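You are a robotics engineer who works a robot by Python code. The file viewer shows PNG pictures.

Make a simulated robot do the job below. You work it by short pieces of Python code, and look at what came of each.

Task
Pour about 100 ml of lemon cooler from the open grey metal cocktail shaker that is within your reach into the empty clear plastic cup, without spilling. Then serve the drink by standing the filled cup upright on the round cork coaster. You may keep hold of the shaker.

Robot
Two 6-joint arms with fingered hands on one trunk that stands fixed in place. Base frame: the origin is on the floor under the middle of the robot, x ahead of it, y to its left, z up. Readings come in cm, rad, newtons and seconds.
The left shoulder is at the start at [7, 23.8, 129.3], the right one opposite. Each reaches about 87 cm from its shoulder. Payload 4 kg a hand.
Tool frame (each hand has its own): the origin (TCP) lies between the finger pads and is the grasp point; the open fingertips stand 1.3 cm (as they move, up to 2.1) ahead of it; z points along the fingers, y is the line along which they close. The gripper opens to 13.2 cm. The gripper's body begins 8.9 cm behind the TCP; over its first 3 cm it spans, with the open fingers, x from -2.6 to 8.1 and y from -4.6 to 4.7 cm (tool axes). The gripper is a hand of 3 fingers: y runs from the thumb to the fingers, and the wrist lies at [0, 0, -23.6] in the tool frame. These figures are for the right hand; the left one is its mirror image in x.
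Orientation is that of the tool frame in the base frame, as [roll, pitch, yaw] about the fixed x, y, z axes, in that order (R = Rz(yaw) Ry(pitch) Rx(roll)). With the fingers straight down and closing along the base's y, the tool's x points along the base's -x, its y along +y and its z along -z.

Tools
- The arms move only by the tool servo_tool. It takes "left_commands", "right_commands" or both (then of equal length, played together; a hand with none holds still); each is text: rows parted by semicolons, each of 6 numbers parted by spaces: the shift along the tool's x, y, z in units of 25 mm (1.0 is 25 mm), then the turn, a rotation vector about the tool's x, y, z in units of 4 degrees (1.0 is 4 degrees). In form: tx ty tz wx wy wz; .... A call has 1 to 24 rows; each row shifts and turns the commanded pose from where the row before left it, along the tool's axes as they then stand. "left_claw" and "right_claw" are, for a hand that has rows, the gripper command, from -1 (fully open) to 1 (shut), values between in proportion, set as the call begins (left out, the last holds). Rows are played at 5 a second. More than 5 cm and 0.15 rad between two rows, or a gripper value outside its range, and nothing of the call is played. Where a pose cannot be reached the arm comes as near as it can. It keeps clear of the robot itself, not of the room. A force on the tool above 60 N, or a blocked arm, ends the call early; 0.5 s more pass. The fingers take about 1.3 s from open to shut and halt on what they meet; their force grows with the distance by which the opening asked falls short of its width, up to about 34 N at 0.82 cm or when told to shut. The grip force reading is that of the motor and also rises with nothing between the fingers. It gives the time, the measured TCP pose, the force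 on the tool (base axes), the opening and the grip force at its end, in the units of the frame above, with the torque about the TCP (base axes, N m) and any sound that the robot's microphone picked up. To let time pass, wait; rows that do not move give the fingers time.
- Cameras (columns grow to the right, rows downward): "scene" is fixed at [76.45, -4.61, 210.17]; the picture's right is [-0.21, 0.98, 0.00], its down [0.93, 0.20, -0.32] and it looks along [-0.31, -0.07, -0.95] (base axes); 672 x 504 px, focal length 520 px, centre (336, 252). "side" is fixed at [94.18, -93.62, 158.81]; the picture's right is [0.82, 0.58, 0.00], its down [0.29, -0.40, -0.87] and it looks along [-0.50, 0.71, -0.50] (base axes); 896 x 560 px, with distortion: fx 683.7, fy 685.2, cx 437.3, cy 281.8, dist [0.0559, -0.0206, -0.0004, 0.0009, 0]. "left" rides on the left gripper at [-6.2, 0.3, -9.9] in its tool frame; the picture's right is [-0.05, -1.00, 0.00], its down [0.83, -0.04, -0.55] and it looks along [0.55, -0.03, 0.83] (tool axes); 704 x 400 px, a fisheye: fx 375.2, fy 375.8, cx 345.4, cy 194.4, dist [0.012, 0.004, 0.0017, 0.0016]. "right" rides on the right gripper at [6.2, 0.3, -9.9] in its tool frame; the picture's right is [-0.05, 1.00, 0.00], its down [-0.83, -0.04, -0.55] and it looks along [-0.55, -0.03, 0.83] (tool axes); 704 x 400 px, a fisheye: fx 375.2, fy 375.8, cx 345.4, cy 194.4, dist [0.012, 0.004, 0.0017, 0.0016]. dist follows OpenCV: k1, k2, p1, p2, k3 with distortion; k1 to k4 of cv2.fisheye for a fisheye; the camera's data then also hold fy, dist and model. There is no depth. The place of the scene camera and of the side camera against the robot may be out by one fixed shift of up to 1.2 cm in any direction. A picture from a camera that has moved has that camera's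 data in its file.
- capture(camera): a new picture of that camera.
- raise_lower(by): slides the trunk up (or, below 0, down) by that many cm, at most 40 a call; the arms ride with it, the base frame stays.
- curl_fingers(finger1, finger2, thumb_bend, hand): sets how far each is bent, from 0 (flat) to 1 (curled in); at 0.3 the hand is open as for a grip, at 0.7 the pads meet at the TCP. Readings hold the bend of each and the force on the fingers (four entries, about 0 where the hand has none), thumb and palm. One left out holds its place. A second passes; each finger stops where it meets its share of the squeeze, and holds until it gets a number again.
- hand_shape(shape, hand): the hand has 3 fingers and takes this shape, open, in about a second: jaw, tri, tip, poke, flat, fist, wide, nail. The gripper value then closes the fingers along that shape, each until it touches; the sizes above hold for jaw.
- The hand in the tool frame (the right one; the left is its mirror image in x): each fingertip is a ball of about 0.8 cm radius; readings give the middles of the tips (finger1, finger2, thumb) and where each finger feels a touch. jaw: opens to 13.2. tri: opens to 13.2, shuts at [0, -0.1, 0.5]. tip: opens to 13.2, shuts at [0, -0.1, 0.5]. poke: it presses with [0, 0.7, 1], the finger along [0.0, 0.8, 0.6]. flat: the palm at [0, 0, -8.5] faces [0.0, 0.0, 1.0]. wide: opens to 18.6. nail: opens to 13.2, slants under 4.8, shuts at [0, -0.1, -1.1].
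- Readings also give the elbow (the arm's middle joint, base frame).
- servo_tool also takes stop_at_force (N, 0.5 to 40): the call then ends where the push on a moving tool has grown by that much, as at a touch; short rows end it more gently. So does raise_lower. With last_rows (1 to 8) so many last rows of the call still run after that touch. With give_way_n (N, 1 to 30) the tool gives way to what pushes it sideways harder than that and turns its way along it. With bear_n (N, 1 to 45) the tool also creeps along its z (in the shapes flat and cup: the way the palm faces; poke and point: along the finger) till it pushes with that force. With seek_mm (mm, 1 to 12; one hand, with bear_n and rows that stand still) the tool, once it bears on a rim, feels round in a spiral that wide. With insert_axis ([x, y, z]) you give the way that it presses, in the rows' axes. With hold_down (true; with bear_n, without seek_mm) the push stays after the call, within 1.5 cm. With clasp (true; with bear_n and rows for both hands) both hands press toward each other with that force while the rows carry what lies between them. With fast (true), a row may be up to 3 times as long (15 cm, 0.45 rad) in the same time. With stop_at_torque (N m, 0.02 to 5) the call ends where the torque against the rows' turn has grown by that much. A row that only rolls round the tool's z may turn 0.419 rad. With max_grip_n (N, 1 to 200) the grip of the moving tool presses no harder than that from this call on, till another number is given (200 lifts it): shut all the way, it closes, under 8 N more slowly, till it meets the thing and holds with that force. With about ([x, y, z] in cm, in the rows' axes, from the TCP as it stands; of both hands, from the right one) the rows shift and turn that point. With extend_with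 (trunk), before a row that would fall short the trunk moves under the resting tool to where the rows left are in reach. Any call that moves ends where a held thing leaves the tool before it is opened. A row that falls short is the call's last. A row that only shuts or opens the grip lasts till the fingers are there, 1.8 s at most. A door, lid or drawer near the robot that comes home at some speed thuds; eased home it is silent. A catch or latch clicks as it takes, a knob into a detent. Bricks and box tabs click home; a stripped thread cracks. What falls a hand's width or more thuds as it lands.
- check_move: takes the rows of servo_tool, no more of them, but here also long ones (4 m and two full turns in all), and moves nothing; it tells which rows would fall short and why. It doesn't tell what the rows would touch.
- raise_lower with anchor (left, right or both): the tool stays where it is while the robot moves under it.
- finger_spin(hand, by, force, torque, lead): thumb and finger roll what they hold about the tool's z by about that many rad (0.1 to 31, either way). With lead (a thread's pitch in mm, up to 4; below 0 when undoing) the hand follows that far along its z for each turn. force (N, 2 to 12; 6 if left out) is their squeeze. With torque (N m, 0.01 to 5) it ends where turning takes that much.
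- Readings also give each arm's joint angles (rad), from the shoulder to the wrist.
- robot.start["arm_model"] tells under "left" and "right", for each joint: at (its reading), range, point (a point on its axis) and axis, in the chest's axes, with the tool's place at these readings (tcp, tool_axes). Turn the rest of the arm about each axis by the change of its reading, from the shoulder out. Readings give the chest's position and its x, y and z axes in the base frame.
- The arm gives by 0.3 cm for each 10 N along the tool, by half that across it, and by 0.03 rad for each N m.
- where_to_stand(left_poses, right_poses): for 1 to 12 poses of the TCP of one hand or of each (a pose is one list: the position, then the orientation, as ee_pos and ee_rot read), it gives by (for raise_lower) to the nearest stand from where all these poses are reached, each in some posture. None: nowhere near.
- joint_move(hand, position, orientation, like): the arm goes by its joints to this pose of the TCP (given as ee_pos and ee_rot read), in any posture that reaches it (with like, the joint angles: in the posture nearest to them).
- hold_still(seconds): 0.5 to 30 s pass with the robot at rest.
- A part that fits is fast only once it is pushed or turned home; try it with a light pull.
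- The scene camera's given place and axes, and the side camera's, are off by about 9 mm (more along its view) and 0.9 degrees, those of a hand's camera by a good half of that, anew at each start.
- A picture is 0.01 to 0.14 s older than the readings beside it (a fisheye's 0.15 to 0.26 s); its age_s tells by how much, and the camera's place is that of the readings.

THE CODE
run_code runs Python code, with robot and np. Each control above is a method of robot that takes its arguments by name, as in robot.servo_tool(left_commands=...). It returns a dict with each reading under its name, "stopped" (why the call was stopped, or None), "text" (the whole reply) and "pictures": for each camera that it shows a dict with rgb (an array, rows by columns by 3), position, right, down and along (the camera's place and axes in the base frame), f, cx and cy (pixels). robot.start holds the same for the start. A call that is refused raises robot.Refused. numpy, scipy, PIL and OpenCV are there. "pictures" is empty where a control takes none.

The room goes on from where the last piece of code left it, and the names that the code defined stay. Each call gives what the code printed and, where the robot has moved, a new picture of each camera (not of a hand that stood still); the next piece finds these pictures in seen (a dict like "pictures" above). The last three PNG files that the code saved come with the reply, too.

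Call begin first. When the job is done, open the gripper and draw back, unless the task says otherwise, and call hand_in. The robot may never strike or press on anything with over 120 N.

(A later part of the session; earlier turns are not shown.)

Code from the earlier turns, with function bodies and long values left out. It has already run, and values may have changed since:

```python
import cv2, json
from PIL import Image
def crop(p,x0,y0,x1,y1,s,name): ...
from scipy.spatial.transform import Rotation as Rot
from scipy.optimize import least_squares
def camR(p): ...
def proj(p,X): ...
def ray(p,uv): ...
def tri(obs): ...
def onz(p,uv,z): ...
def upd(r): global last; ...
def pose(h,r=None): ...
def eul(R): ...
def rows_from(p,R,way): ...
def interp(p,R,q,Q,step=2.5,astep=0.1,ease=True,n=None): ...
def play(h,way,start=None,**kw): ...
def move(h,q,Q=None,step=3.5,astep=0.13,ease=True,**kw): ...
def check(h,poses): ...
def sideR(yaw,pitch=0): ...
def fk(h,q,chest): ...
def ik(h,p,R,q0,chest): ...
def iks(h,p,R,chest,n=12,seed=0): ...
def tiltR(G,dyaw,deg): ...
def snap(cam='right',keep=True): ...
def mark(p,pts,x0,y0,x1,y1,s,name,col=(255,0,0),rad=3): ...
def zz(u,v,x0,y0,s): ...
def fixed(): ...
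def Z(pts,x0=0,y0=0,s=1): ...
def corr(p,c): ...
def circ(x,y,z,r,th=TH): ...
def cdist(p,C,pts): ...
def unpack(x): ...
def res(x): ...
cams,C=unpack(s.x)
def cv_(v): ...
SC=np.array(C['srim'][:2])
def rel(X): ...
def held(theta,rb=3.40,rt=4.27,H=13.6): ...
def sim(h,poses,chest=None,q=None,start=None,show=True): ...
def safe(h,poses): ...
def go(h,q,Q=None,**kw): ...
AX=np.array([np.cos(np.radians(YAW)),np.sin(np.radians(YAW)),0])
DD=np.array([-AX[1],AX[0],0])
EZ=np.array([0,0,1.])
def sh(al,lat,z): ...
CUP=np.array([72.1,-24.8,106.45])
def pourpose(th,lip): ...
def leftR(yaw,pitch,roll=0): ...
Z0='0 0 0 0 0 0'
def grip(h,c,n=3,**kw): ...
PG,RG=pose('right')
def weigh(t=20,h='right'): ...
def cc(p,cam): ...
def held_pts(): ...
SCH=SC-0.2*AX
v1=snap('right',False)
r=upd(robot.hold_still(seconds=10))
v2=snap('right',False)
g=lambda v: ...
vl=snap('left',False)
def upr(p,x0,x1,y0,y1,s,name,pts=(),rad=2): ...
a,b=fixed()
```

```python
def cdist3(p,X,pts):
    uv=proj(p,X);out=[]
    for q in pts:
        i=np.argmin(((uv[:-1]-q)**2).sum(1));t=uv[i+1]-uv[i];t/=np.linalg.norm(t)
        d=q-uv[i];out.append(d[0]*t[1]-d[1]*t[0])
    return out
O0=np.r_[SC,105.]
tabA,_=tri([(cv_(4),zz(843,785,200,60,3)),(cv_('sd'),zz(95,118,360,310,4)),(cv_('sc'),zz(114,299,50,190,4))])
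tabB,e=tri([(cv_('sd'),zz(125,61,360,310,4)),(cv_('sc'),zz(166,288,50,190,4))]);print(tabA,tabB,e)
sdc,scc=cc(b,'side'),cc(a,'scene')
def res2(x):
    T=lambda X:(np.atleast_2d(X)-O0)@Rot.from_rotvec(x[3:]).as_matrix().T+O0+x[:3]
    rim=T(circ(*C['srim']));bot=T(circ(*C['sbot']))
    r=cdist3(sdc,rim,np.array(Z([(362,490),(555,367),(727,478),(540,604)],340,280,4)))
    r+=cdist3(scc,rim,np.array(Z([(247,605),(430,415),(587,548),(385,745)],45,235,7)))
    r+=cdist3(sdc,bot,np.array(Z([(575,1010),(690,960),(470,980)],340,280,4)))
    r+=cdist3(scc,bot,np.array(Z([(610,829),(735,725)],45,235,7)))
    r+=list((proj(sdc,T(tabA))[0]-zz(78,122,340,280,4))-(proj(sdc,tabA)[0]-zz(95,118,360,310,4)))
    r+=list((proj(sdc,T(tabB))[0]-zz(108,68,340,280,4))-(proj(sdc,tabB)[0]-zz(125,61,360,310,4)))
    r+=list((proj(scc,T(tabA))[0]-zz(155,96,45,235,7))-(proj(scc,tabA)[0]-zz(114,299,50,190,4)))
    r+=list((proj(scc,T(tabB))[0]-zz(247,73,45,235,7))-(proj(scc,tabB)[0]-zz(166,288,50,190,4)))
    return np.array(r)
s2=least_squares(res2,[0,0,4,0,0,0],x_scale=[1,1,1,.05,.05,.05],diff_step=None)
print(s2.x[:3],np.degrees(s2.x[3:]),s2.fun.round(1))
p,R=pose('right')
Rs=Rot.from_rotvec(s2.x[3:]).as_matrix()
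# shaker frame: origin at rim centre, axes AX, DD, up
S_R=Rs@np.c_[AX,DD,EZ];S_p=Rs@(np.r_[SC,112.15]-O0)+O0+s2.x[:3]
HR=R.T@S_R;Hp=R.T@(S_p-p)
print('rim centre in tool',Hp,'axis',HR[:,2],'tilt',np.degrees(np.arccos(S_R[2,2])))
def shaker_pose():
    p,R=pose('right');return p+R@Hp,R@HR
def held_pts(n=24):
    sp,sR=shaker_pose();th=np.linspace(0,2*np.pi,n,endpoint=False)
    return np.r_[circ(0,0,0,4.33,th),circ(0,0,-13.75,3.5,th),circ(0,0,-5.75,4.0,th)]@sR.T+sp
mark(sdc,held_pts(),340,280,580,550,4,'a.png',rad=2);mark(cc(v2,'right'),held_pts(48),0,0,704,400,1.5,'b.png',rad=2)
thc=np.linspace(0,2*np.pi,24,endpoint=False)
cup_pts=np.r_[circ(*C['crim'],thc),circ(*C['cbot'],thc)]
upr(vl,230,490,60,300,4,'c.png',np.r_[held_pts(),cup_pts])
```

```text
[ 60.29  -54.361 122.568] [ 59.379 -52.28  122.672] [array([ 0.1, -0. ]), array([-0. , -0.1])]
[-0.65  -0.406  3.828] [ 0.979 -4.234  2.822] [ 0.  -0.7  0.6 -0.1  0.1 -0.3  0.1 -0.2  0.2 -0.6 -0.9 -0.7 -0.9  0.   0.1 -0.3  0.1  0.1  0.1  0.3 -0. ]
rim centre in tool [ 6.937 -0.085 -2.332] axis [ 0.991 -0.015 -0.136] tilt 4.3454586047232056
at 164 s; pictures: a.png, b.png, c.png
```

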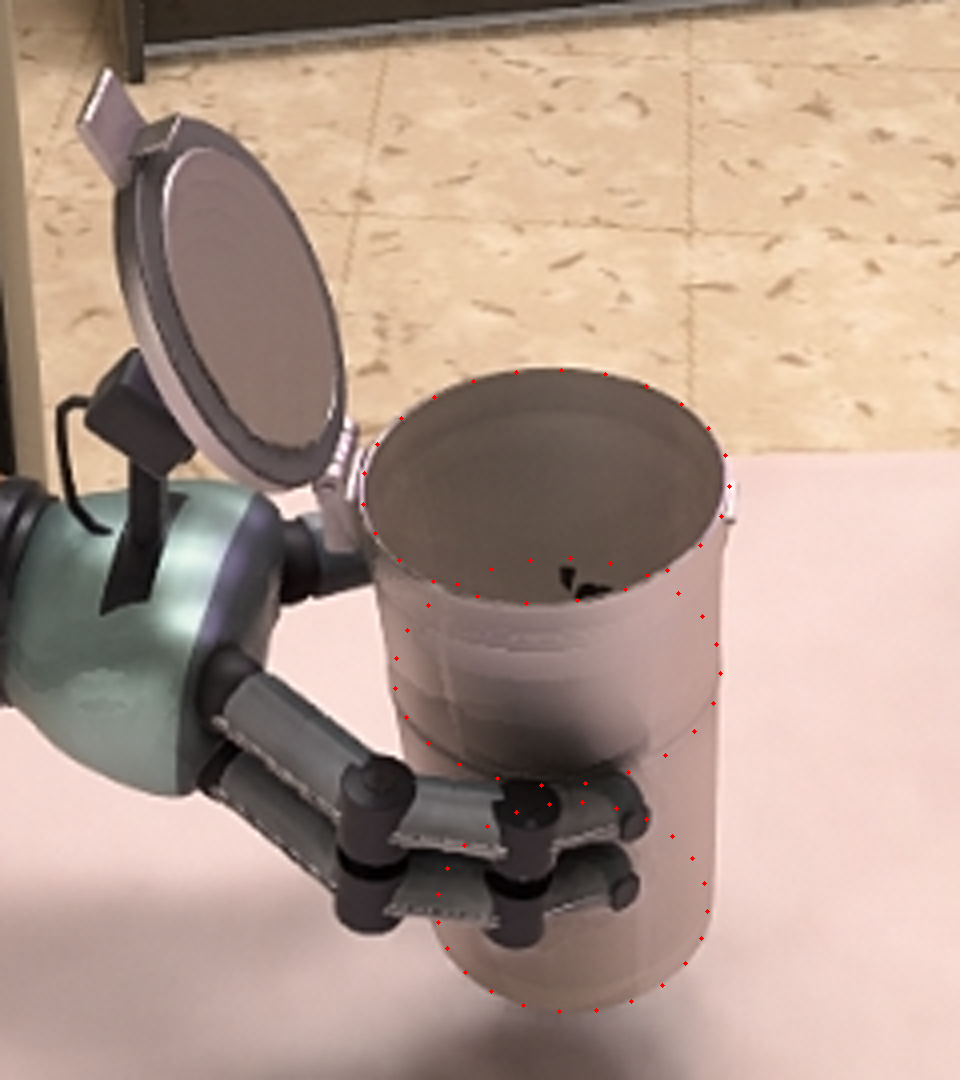

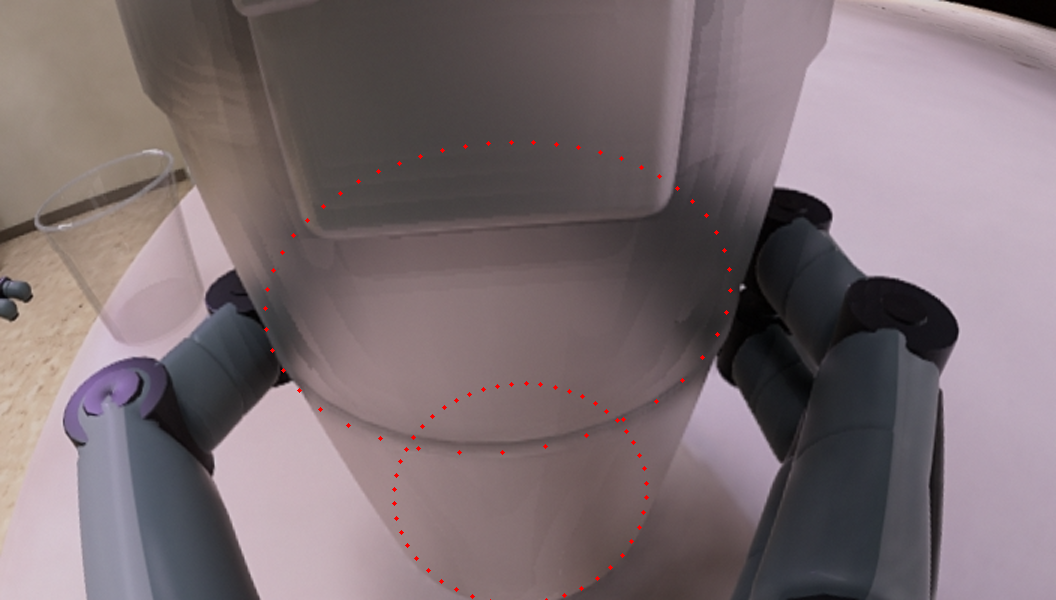

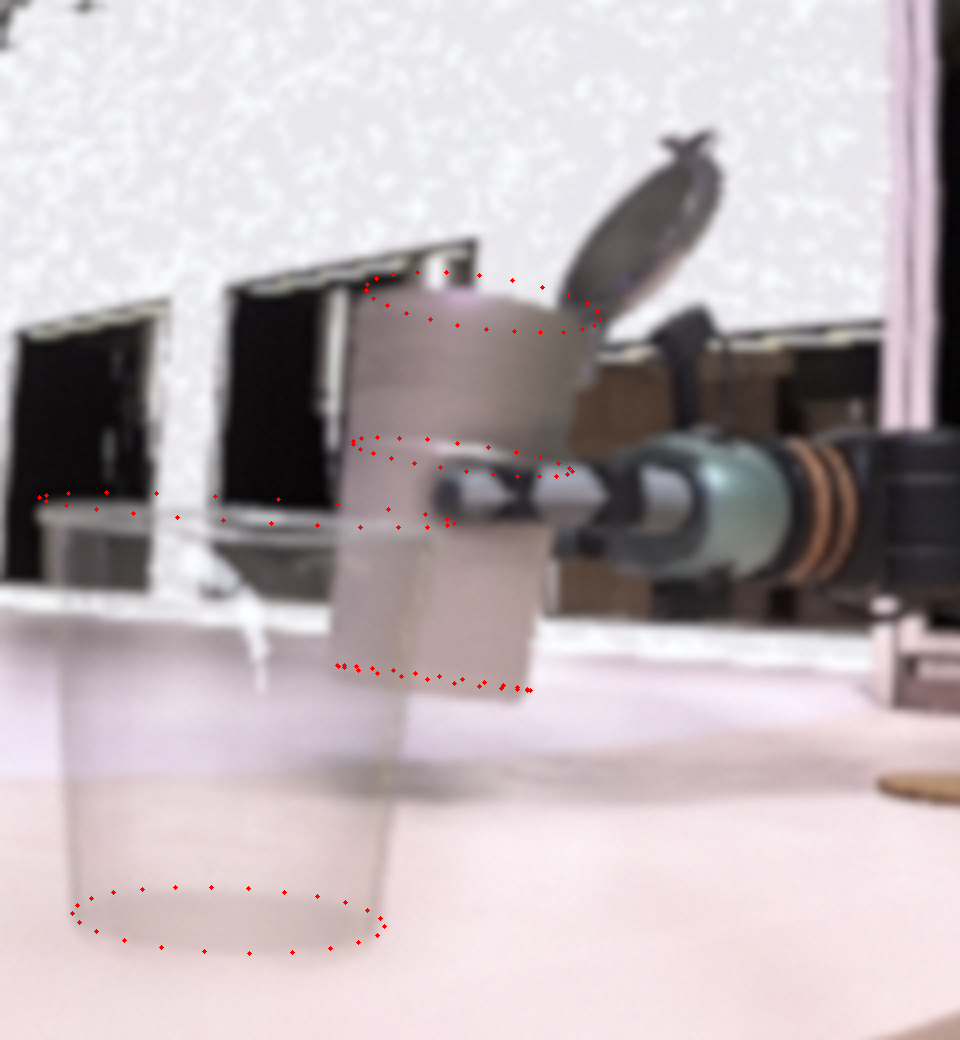

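```python
SYAW=27.;PHI=93.
eS=np.array([np.cos(np.radians(PHI)),np.sin(np.radians(PHI)),0])
S0=Rot.from_euler('z',SYAW,degrees=True).as_matrix();PD=S0@eS
def from_shaker(sp,sR):
    R=sR@HR.T;return sp-R@Hp,R
from scipy.interpolate import PchipInterpolator
TT=[0,30,45,55,62,67,75,85]
fo=PchipInterpolator(TT,[-8,-5,-2.8,-1.6,-1.2,-1.2,-1.2,-1.2]);fh=PchipInterpolator(TT,[10.5,8.5,5.6,3.6,2.7,2.25,1.9,1.8])
def ppose(th):
    sR=Rot.from_rotvec(np.cross(EZ,PD)*np.radians(th)).as_matrix()@S0
    lip=CUP+PD*fo(th)+EZ*fh(th)
    return from_shaker(lip-sR@(4.3*eS),sR)
HB=[((0,-4.2,.35),.9),((0,-5,-2),1.3),((0,-6.2,-5.2),1.5),((0,-3.3,-8.5),1.6),((7.2,.3,-12),2.4),((-3.7,0,-12),2),((0,0,-12),4.8),((0,0,-23.6),6.3)]
def clear(p,R):
    sp,sR=p+R@Hp,R@HR;th=np.linspace(0,2*np.pi,48)
    X=np.concatenate([circ(0,0,-z,4.35-z*.06,th) for z in np.linspace(0,13.8,40)]+[np.c_[-6.9-1.7*np.cos(th),4.5*np.sin(th),5+4.1*np.cos(th)]])@sR.T+sp
    def dc(X):
        dr=np.maximum(np.hypot(*(X[:,:2]-CUP[:2]).T)-4.15,0);dz=np.maximum(X[:,2]-106.5,0);return np.hypot(dr,dz)
    H=np.array([p+R@np.array(c) for c,r in HB]);rr_=np.array([r for c,r in HB])
    return np.round([dc(X).min(),X[:,2].min()-98.3,(dc(H)-rr_).min(),(H[:,2]-rr_).min()-98.3],1)
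def state():
    sp,sR=shaker_pose();u=sR[:,2];th=np.degrees(np.arccos(u[2]));dn=-EZ+u*u[2];dn/=np.linalg.norm(dn)
    lip=sp+4.3*dn;d=lip-CUP
    print('tilt %.2f lip along %.2f across %.2f up %.2f'%(th,d@PD,d@np.cross(EZ,PD),d[2]),'clear',clear(*pose('right')));return th
for t in (0,15,30,45,55,62,67,72,76,82): print(t,ppose(t)[0],clear(*ppose(t)))
PP=[ppose(t) for t in (0,30,45,55,62,70,80)]
sim('right',PP);check('right',PP)
```

```text
0 [ 79.487 -34.872 109.76 ] [4.4 4.9 3.2 7.4]
15 [ 79.691 -35.225 110.541] [5.5 4.9 2.6 7.9]
30 [ 79.488 -34.875 110.931] [5.3 5.1 1.8 7.9]
45 [ 78.782 -33.652 110.089] [3.2 4.5 0.9 6.1]
55 [ 78.29  -32.799 109.544] [1.6 4.5 0.7 4.7]
62 [ 78.09  -32.452 109.674] [1.1 5.1 0.9 4.3]
67 [ 78.051 -32.385 109.956] [1.  5.7 1.3 4.3]
72 [ 77.98  -32.263 110.416] [1.1 6.6 1.6 4.5]
76 [ 77.901 -32.126 110.879] [1.2 7.5 1.9 4.8]
82 [ 77.746 -31.857 111.634] [1.5 8.8 2.2 5.2]
[ 79.5 -34.9 109.8] [ 0.64  0.4   0.    0.96  1.57 -0.68  0.31] err 0.00 dq 0.06 [[27.0, -37.0, 113.0], [58.0, -44.0, 113.0]]
[ 79.5 -34.9 110.9] [ 0.6   0.39  0.    1.03  1.63 -0.59 -0.24] err 0.00 dq 0.06 [[27.0, -36.0, 113.0], [57.0, -43.0, 113.0]]
[ 78.8 -33.7 110.1] [ 0.55  0.37  0.    1.06  1.71 -0.54 -0.58] err 0.00 dq 0.06 [[26.0, -35.0, 111.0], [57.0, -42.0, 111.0]]
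[ 78.3 -32.8 109.5] [ 0.52  0.35  0.    1.07  1.79 -0.52 -0.84] err 0.00 dq 0.06 [[25.0, -35.0, 111.0], [56.0, -41.0, 109.0]]
[ 78.1 -32.5 109.7] [ 0.51  0.34  0.    1.08  1.83 -0.52 -1.  ] err 0.00 dq 0.06 [[25.0, -35.0, 110.0], [56.0, -41.0, 109.0]]
[ 78.  -32.3 110.2] [ 0.51  0.34  0.    1.08  1.88 -0.52 -1.18] err 0.00 dq 0.06 [[25.0, -35.0, 110.0], [56.0, -41.0, 109.0]]
[ 77.8 -32.  111.4] [ 0.51  0.34  0.    1.11  1.9  -0.52 -1.36] err 0.00 dq 0.05 [[25.0, -35.0, 110.0], [56.0, -40.0, 110.0]]
every row is in reach
right fingertips at the last pose, as now bent (base frame): [[77.8, -31.4, 115.8], [78.7, -33.6, 115.3], [78.2, -30.8, 107.3]]
at 164 s; pictures: scene, side
```

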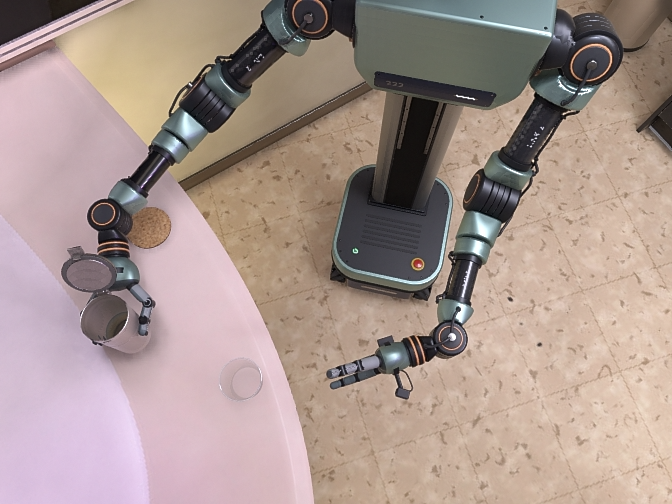

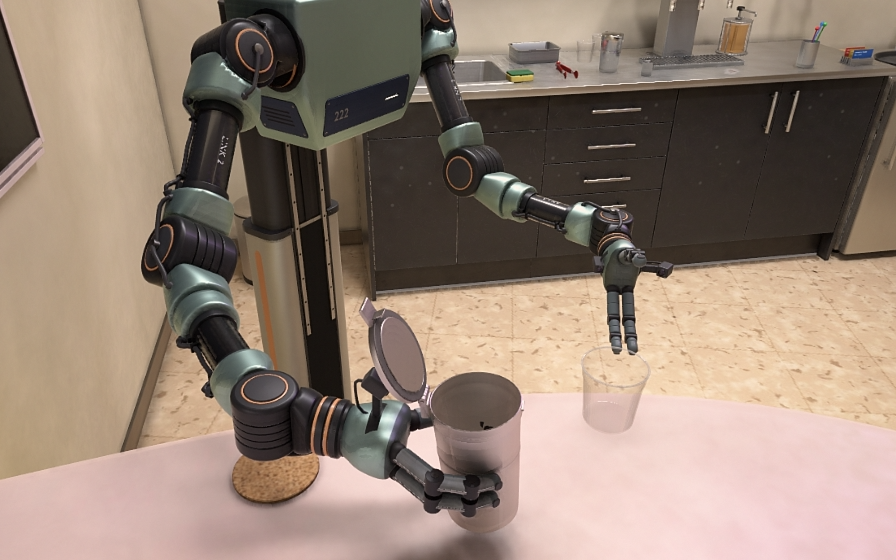

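```python
fo=PchipInterpolator(TT,[-8.5,-5.8,-3.6,-2.0,-1.3,-1.2,-1.2,-1.2]);fh=PchipInterpolator(TT,[11,9,6.7,4.7,3.3,2.6,2.1,2.0])
for t in (0,30,45,55,62,67,72,76): print(t,clear(*ppose(t)))
go('right',*ppose(0),step=1.8,astep=.05)
def tilt(t0,t1,rate,ease=True,start=None,tail=0):
    n=max(1,int(np.ceil(abs(t1-t0)/(rate*.2))));s=np.arange(1,n+1)/n
    if ease: s=.5-.5*np.cos(np.pi*s)
    way=[ppose(t0+(t1-t0)*a) for a in s];way+=[way[-1]]*tail
    r=play('right',way,start=start);assert not r['stopped'];return r
tilt(0,50,11);state()
w1=weigh(20)
def look():
    vl=snap('left',False);a,b=fixed();vr=snap('right',False)
    upr(vl,220,480,0,240,4,'a.png');mark(cc(a,'scene'),np.r_[held_pts(),cup_pts[:24]],140,300,310,450,6,'b.png',rad=2);mark(cc(b,'side'),np.r_[held_pts(),cup_pts[:24]],480,280,720,500,4,'c.png',rad=2)
    return vl,a,b,vr
L50=look()
```

```text
0 [4.9 5.4 3.9 7.9]
30 [6.3 5.6 2.7 8.4]
45 [4.6 5.6 1.6 7.2]
55 [2.8 5.6 1.1 5.8]
62 [1.7 5.7 1.  4.9]
67 [1.4 6.1 1.3 4.7]
72 [1.3 6.8 1.6 4.7]
76 [1.4 7.6 1.9 5. ]
right at [ 79.59 -35.13 110.27] err [-0.15  0.18  0.01] ang 0.61 F [-1.1, 0.9, -4.0] J [0.658, 0.41, 0.0, 0.969, 1.562, -0.696, 0.328] chest 135.35
tilt 49.95 lip along -2.93 across -0.27 up 5.65 clear [3.7 5.5 1.3 6.5]
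mean F [0.0, -0.02, -4.08] T [0.07, -0.07, 0.02] open 6.61 t 192.5 None
at 194 s; pictures: scene, right, side, a.png, b.png, c.png
```

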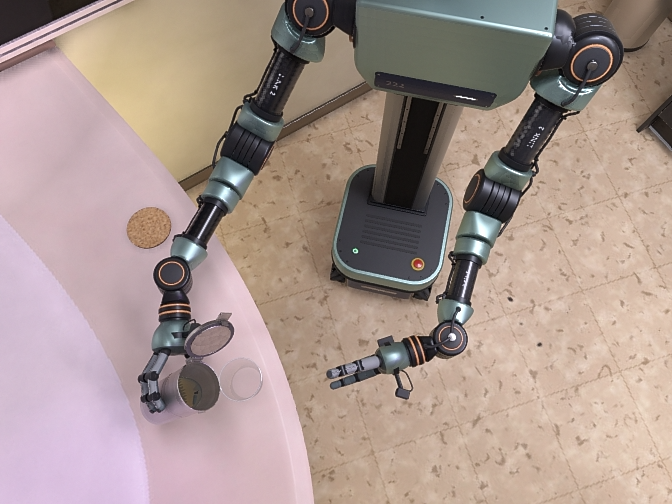

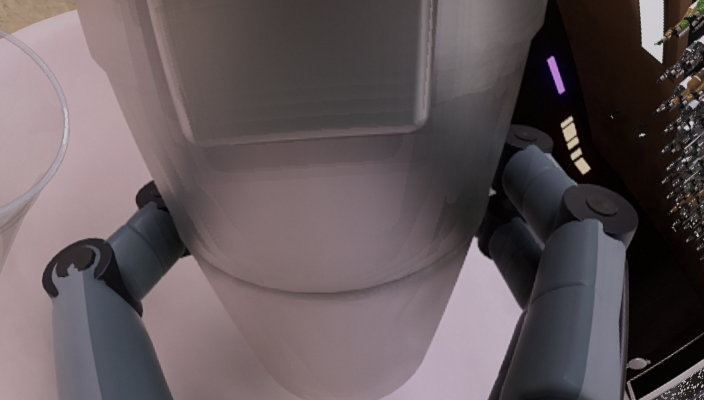

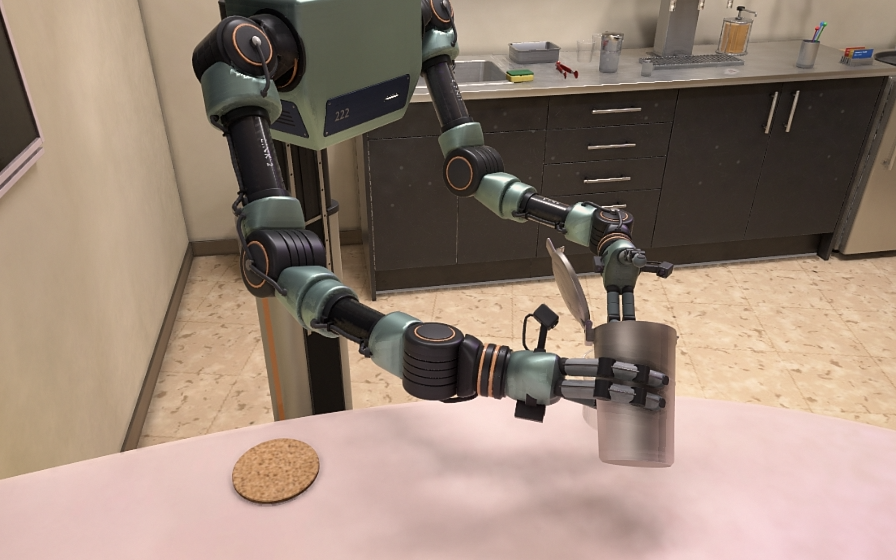

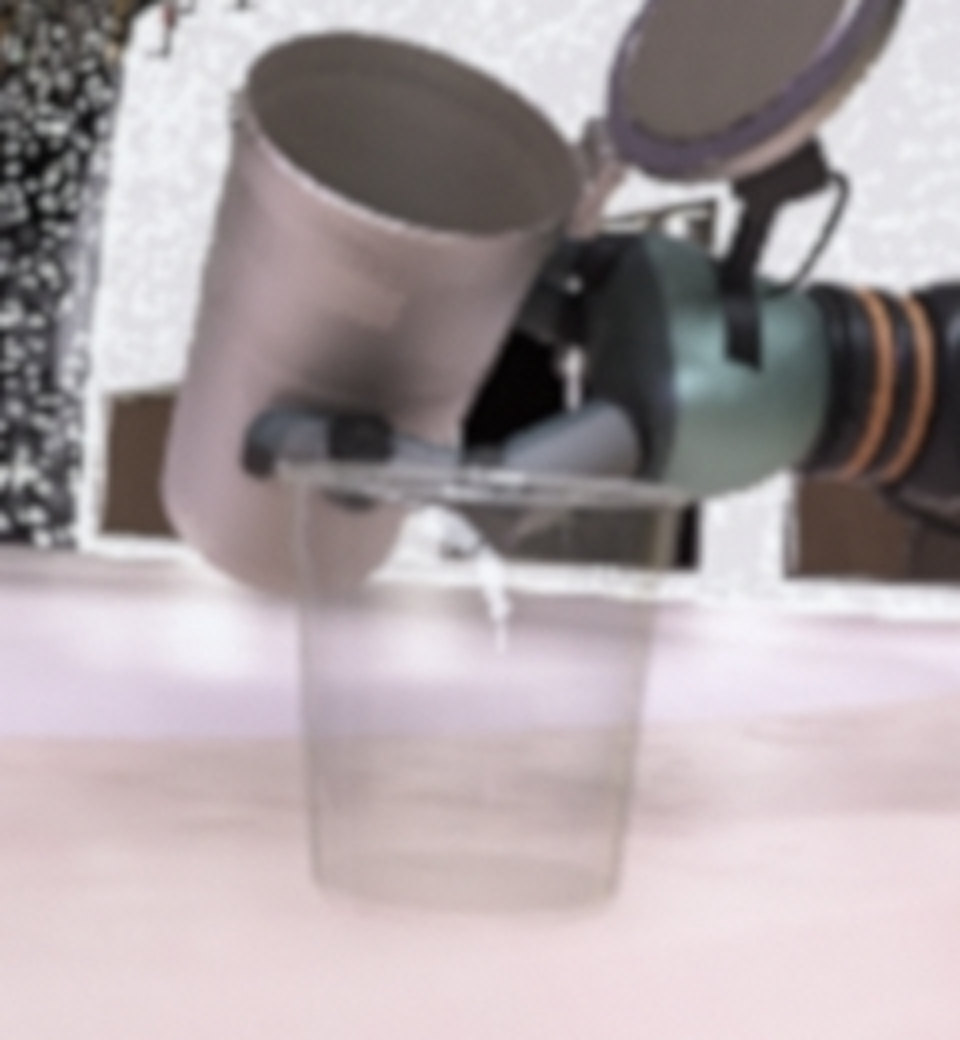

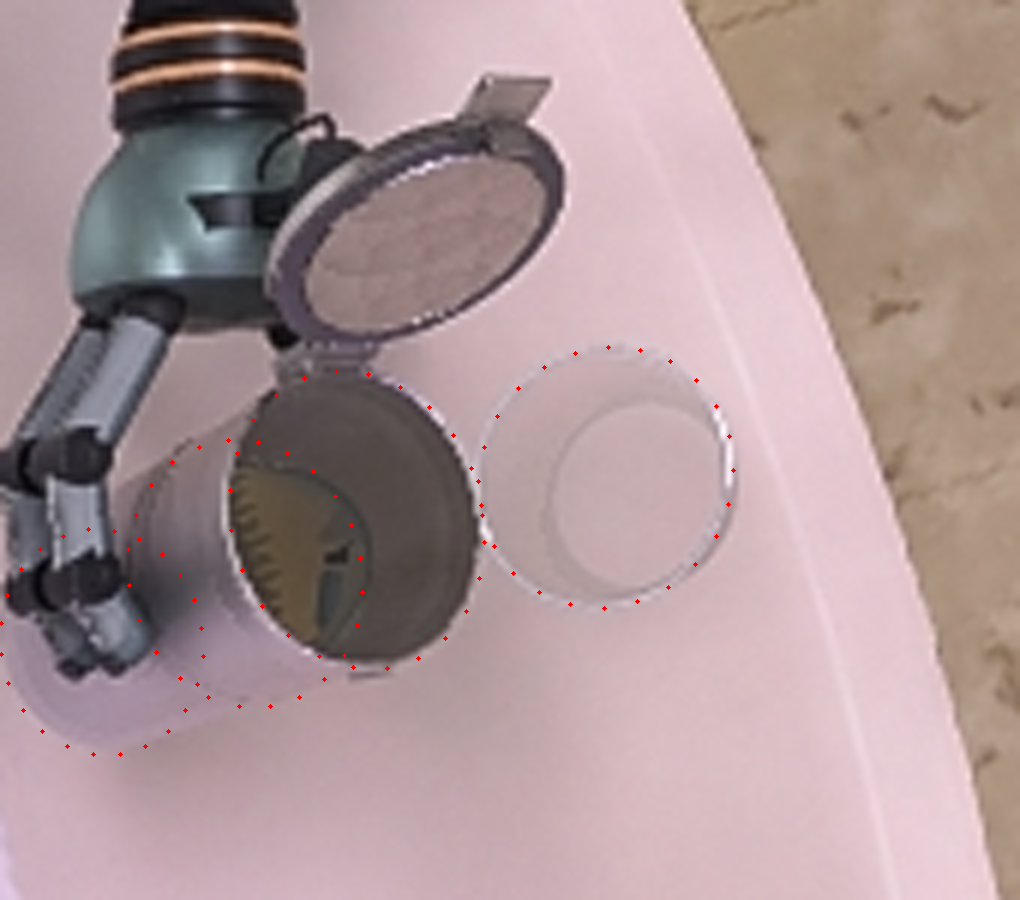

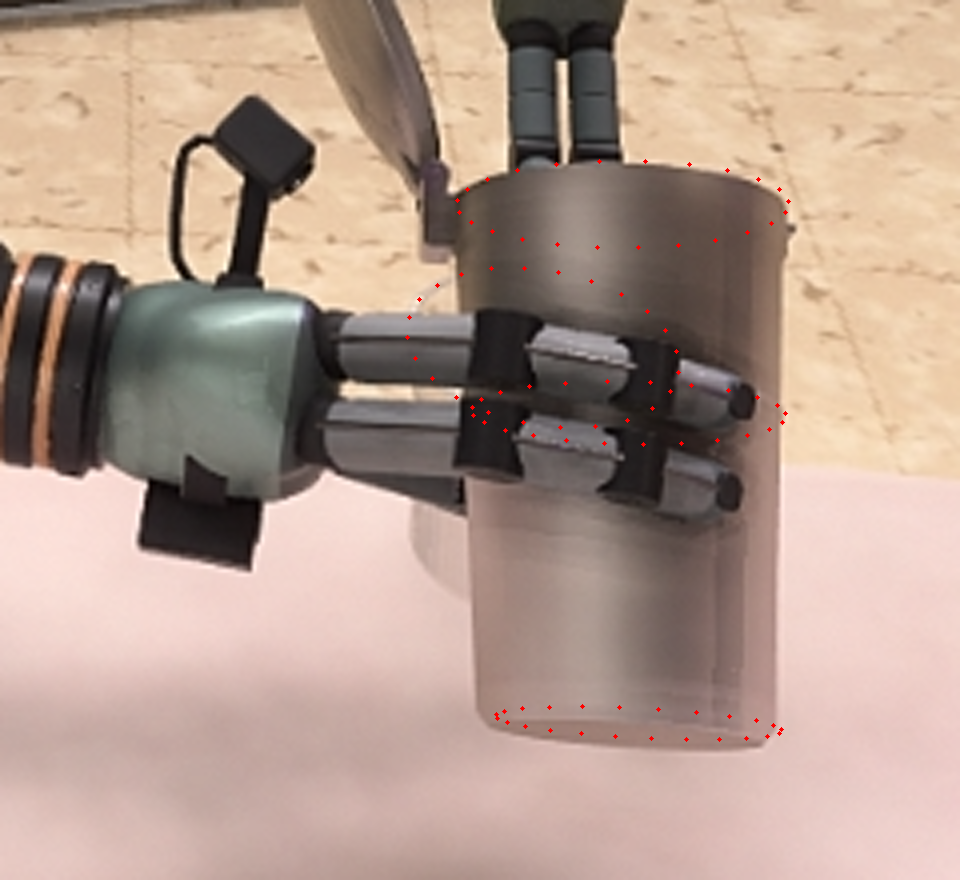

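```python
def vol(theta,gap,rb=3.42,rt=4.24,H=13.6):
    z=(np.arange(400)+.5)/400*H;r=rb+(rt-rb)*z/H;t=np.radians(theta);ze=H-gap;re=rb+(rt-rb)*ze/H
    x0=np.clip((re-(ze-z)/np.tan(t))/r,-1,1)
    return (r*r*(np.arccos(x0)-x0*np.sqrt(1-x0*x0))).sum()*H/400
print([(g,round(vol(50,g))) for g in (4,4.5,5,5.5,6)]);print([(g,round(vol(62,g))) for g in (1,1.5,2,2.5,3)])
tilt(50,62,5);state()
w2=weigh(8)
L62=look()
```

```text
[(4, 200), (4.5, 180), (5, 160), (5.5, 141), (6, 123)]
[(1, 208), (1.5, 190), (2, 173), (2.5, 156), (3, 141)]
tilt 61.97 lip along -1.20 across -0.04 up 3.34 clear [1.7 5.7 0.9 5. ]
mean F [0.01, -0.08, -4.13] T [0.05, -0.07, 0.01] open 6.61 t 204.6 None
at 206 s; pictures: scene, right, side, a.png, b.png, c.png
```

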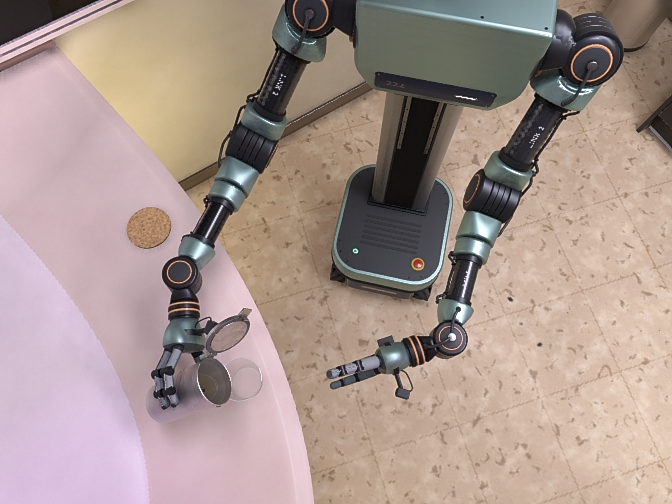

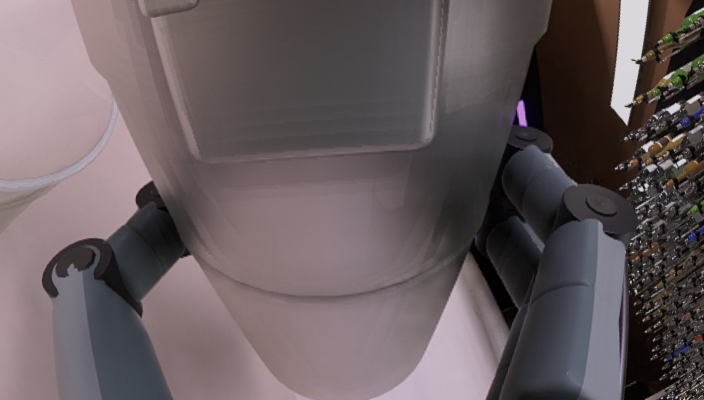

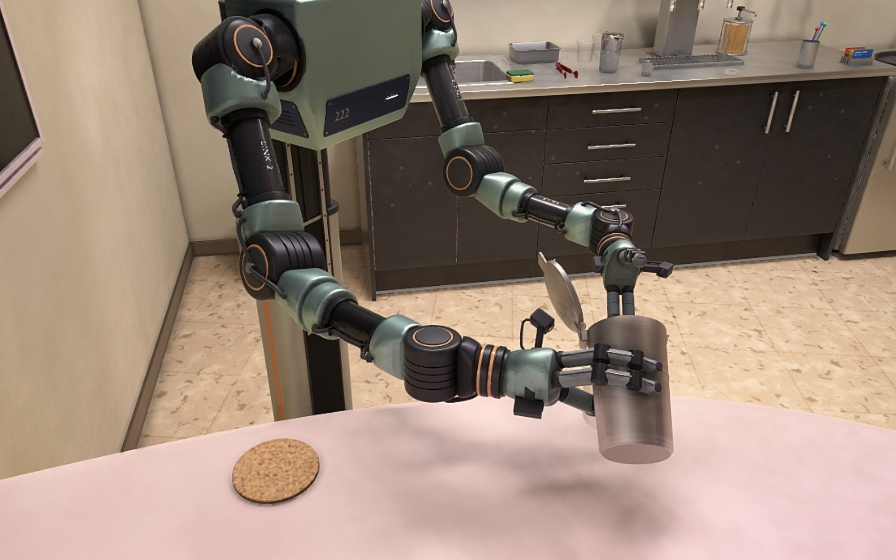

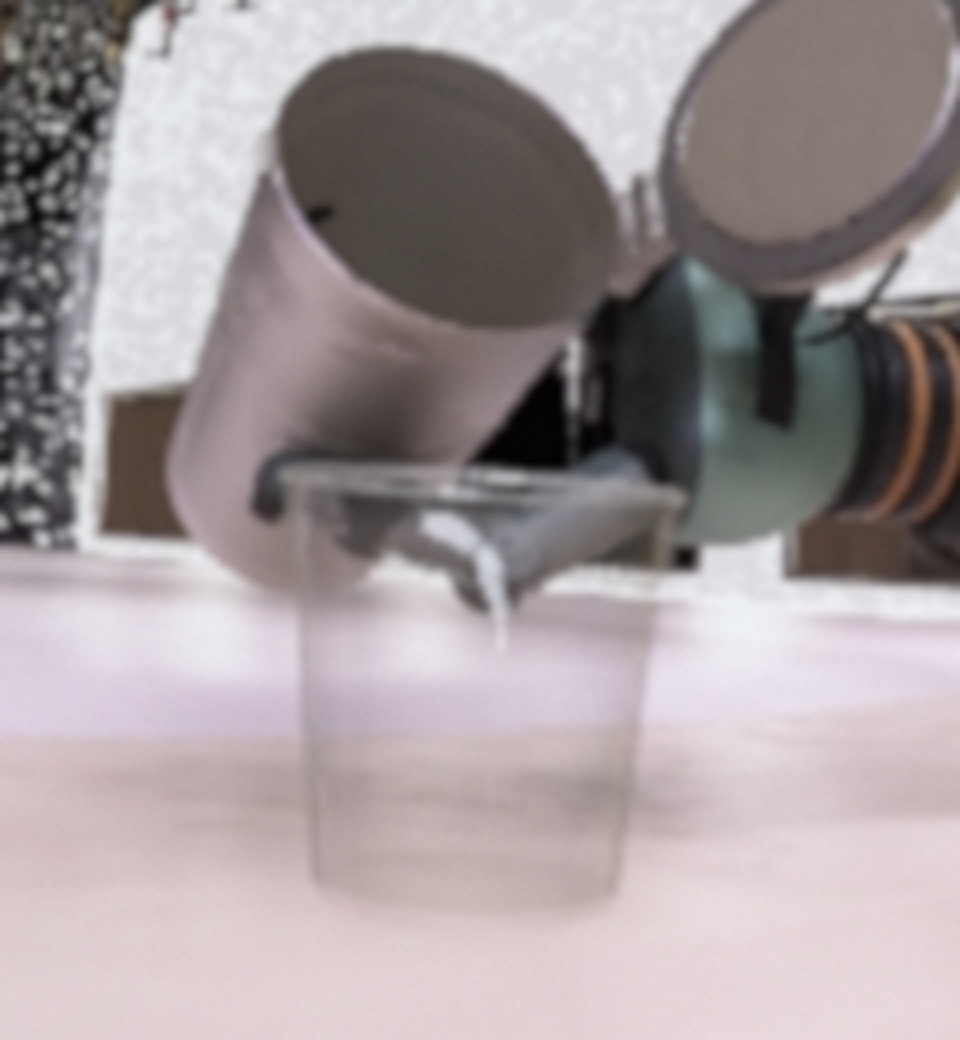

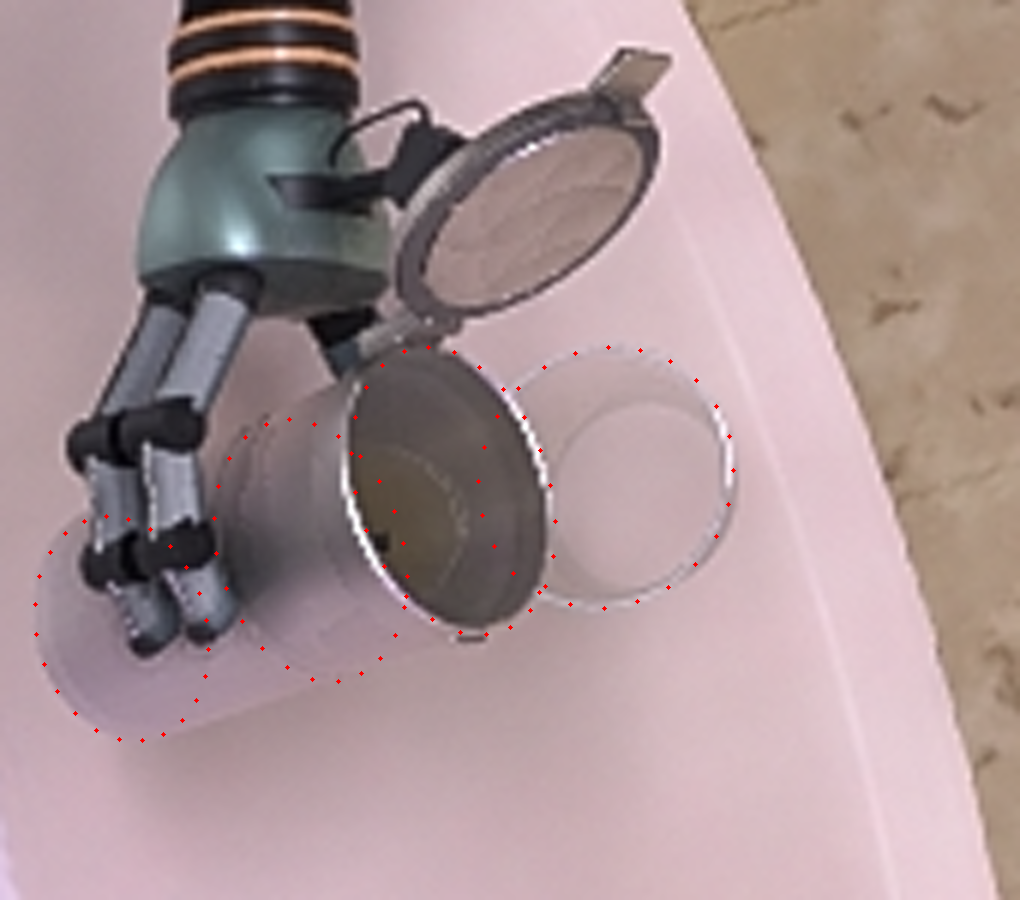

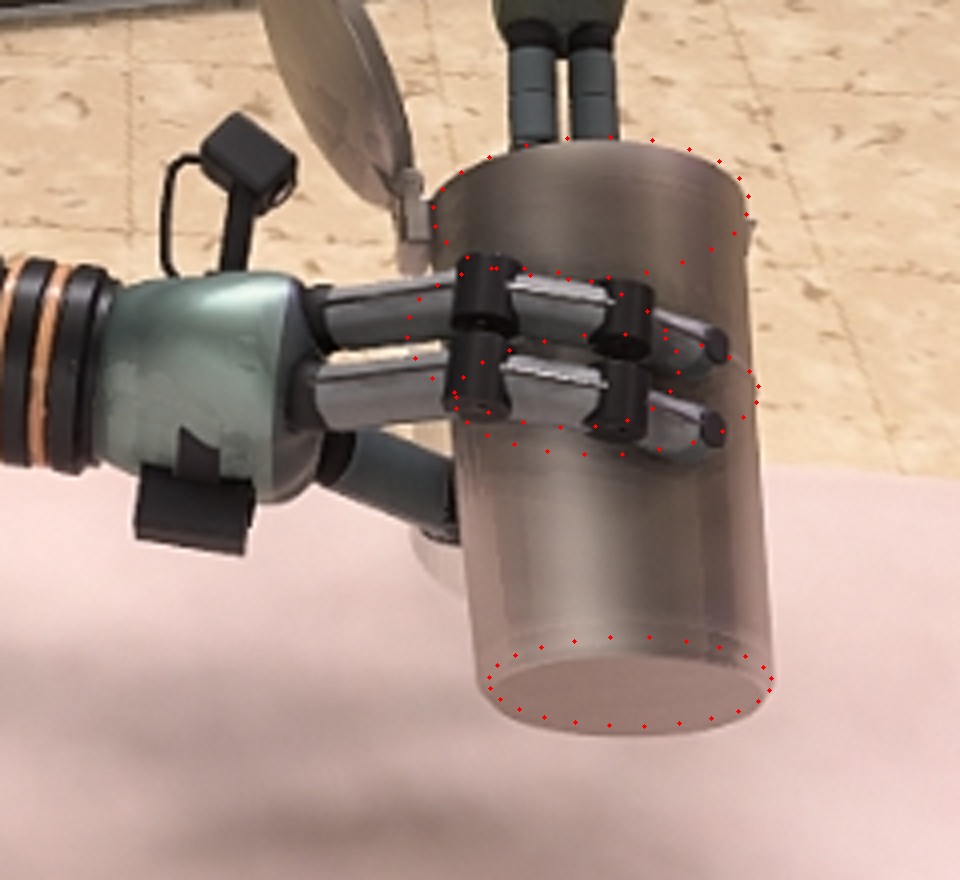

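```python
tilt(62,72,4.5)
fr=[]
for i in range(3):
    fr.append(robot.capture(camera='left')['pictures']['left']);upd(robot.hold_still(seconds=.5))
state()
robot.hold_still(seconds=3)
w3=weigh(15);print('poured ml ~',(4.085-w3)/9.81*1000)
L72=look()
Image.fromarray(np.hstack([np.rot90(mark(f,[],230,430,50,190,3,None),1) for f in fr])).save('c.png')
```

```text
tilt 72.11 lip along -1.21 across 0.02 up 2.17 clear [1.3 6.8 1.6 4.6]
mean F [0.01, -0.04, -3.86] T [0.02, -0.09, 0.0] open 6.61 t 228.7 None
poured ml ~ 22.93577981651377
Traceback (most recent call last):
  File "code31", line 10, in <module>
    Image.fromarray(np.hstack([np.rot90(mark(f,[],230,430,50,190,3,None),1) for f in fr])).save('c.png')
                                        ~~~~^^^^^^^^^^^^^^^^^^^^^^^^^^^^
  File "code6", line 3, in mark
    im=cv2.resize(p['rgb'][y0:y1,x0:x1],None,fx=s,fy=s,interpolation=cv2.INTER_CUBIC).copy()
       ~~~~~~~~~~^^^^^^^^^^^^^^^^^^^^^^^^^^^^^^^^^^^^^^^^^^^^^^^^^^^^^^^^^^^^^^^^^^^^
cv2.error: OpenCV(4.12.0) /io/opencv/modules/imgproc/src/resize.cpp:4208: error: (-215:Assertion failed) !ssize.empty() in function 'resize'
at 231 s; pictures: scene, right, side, a.png, b.png, c.png
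```

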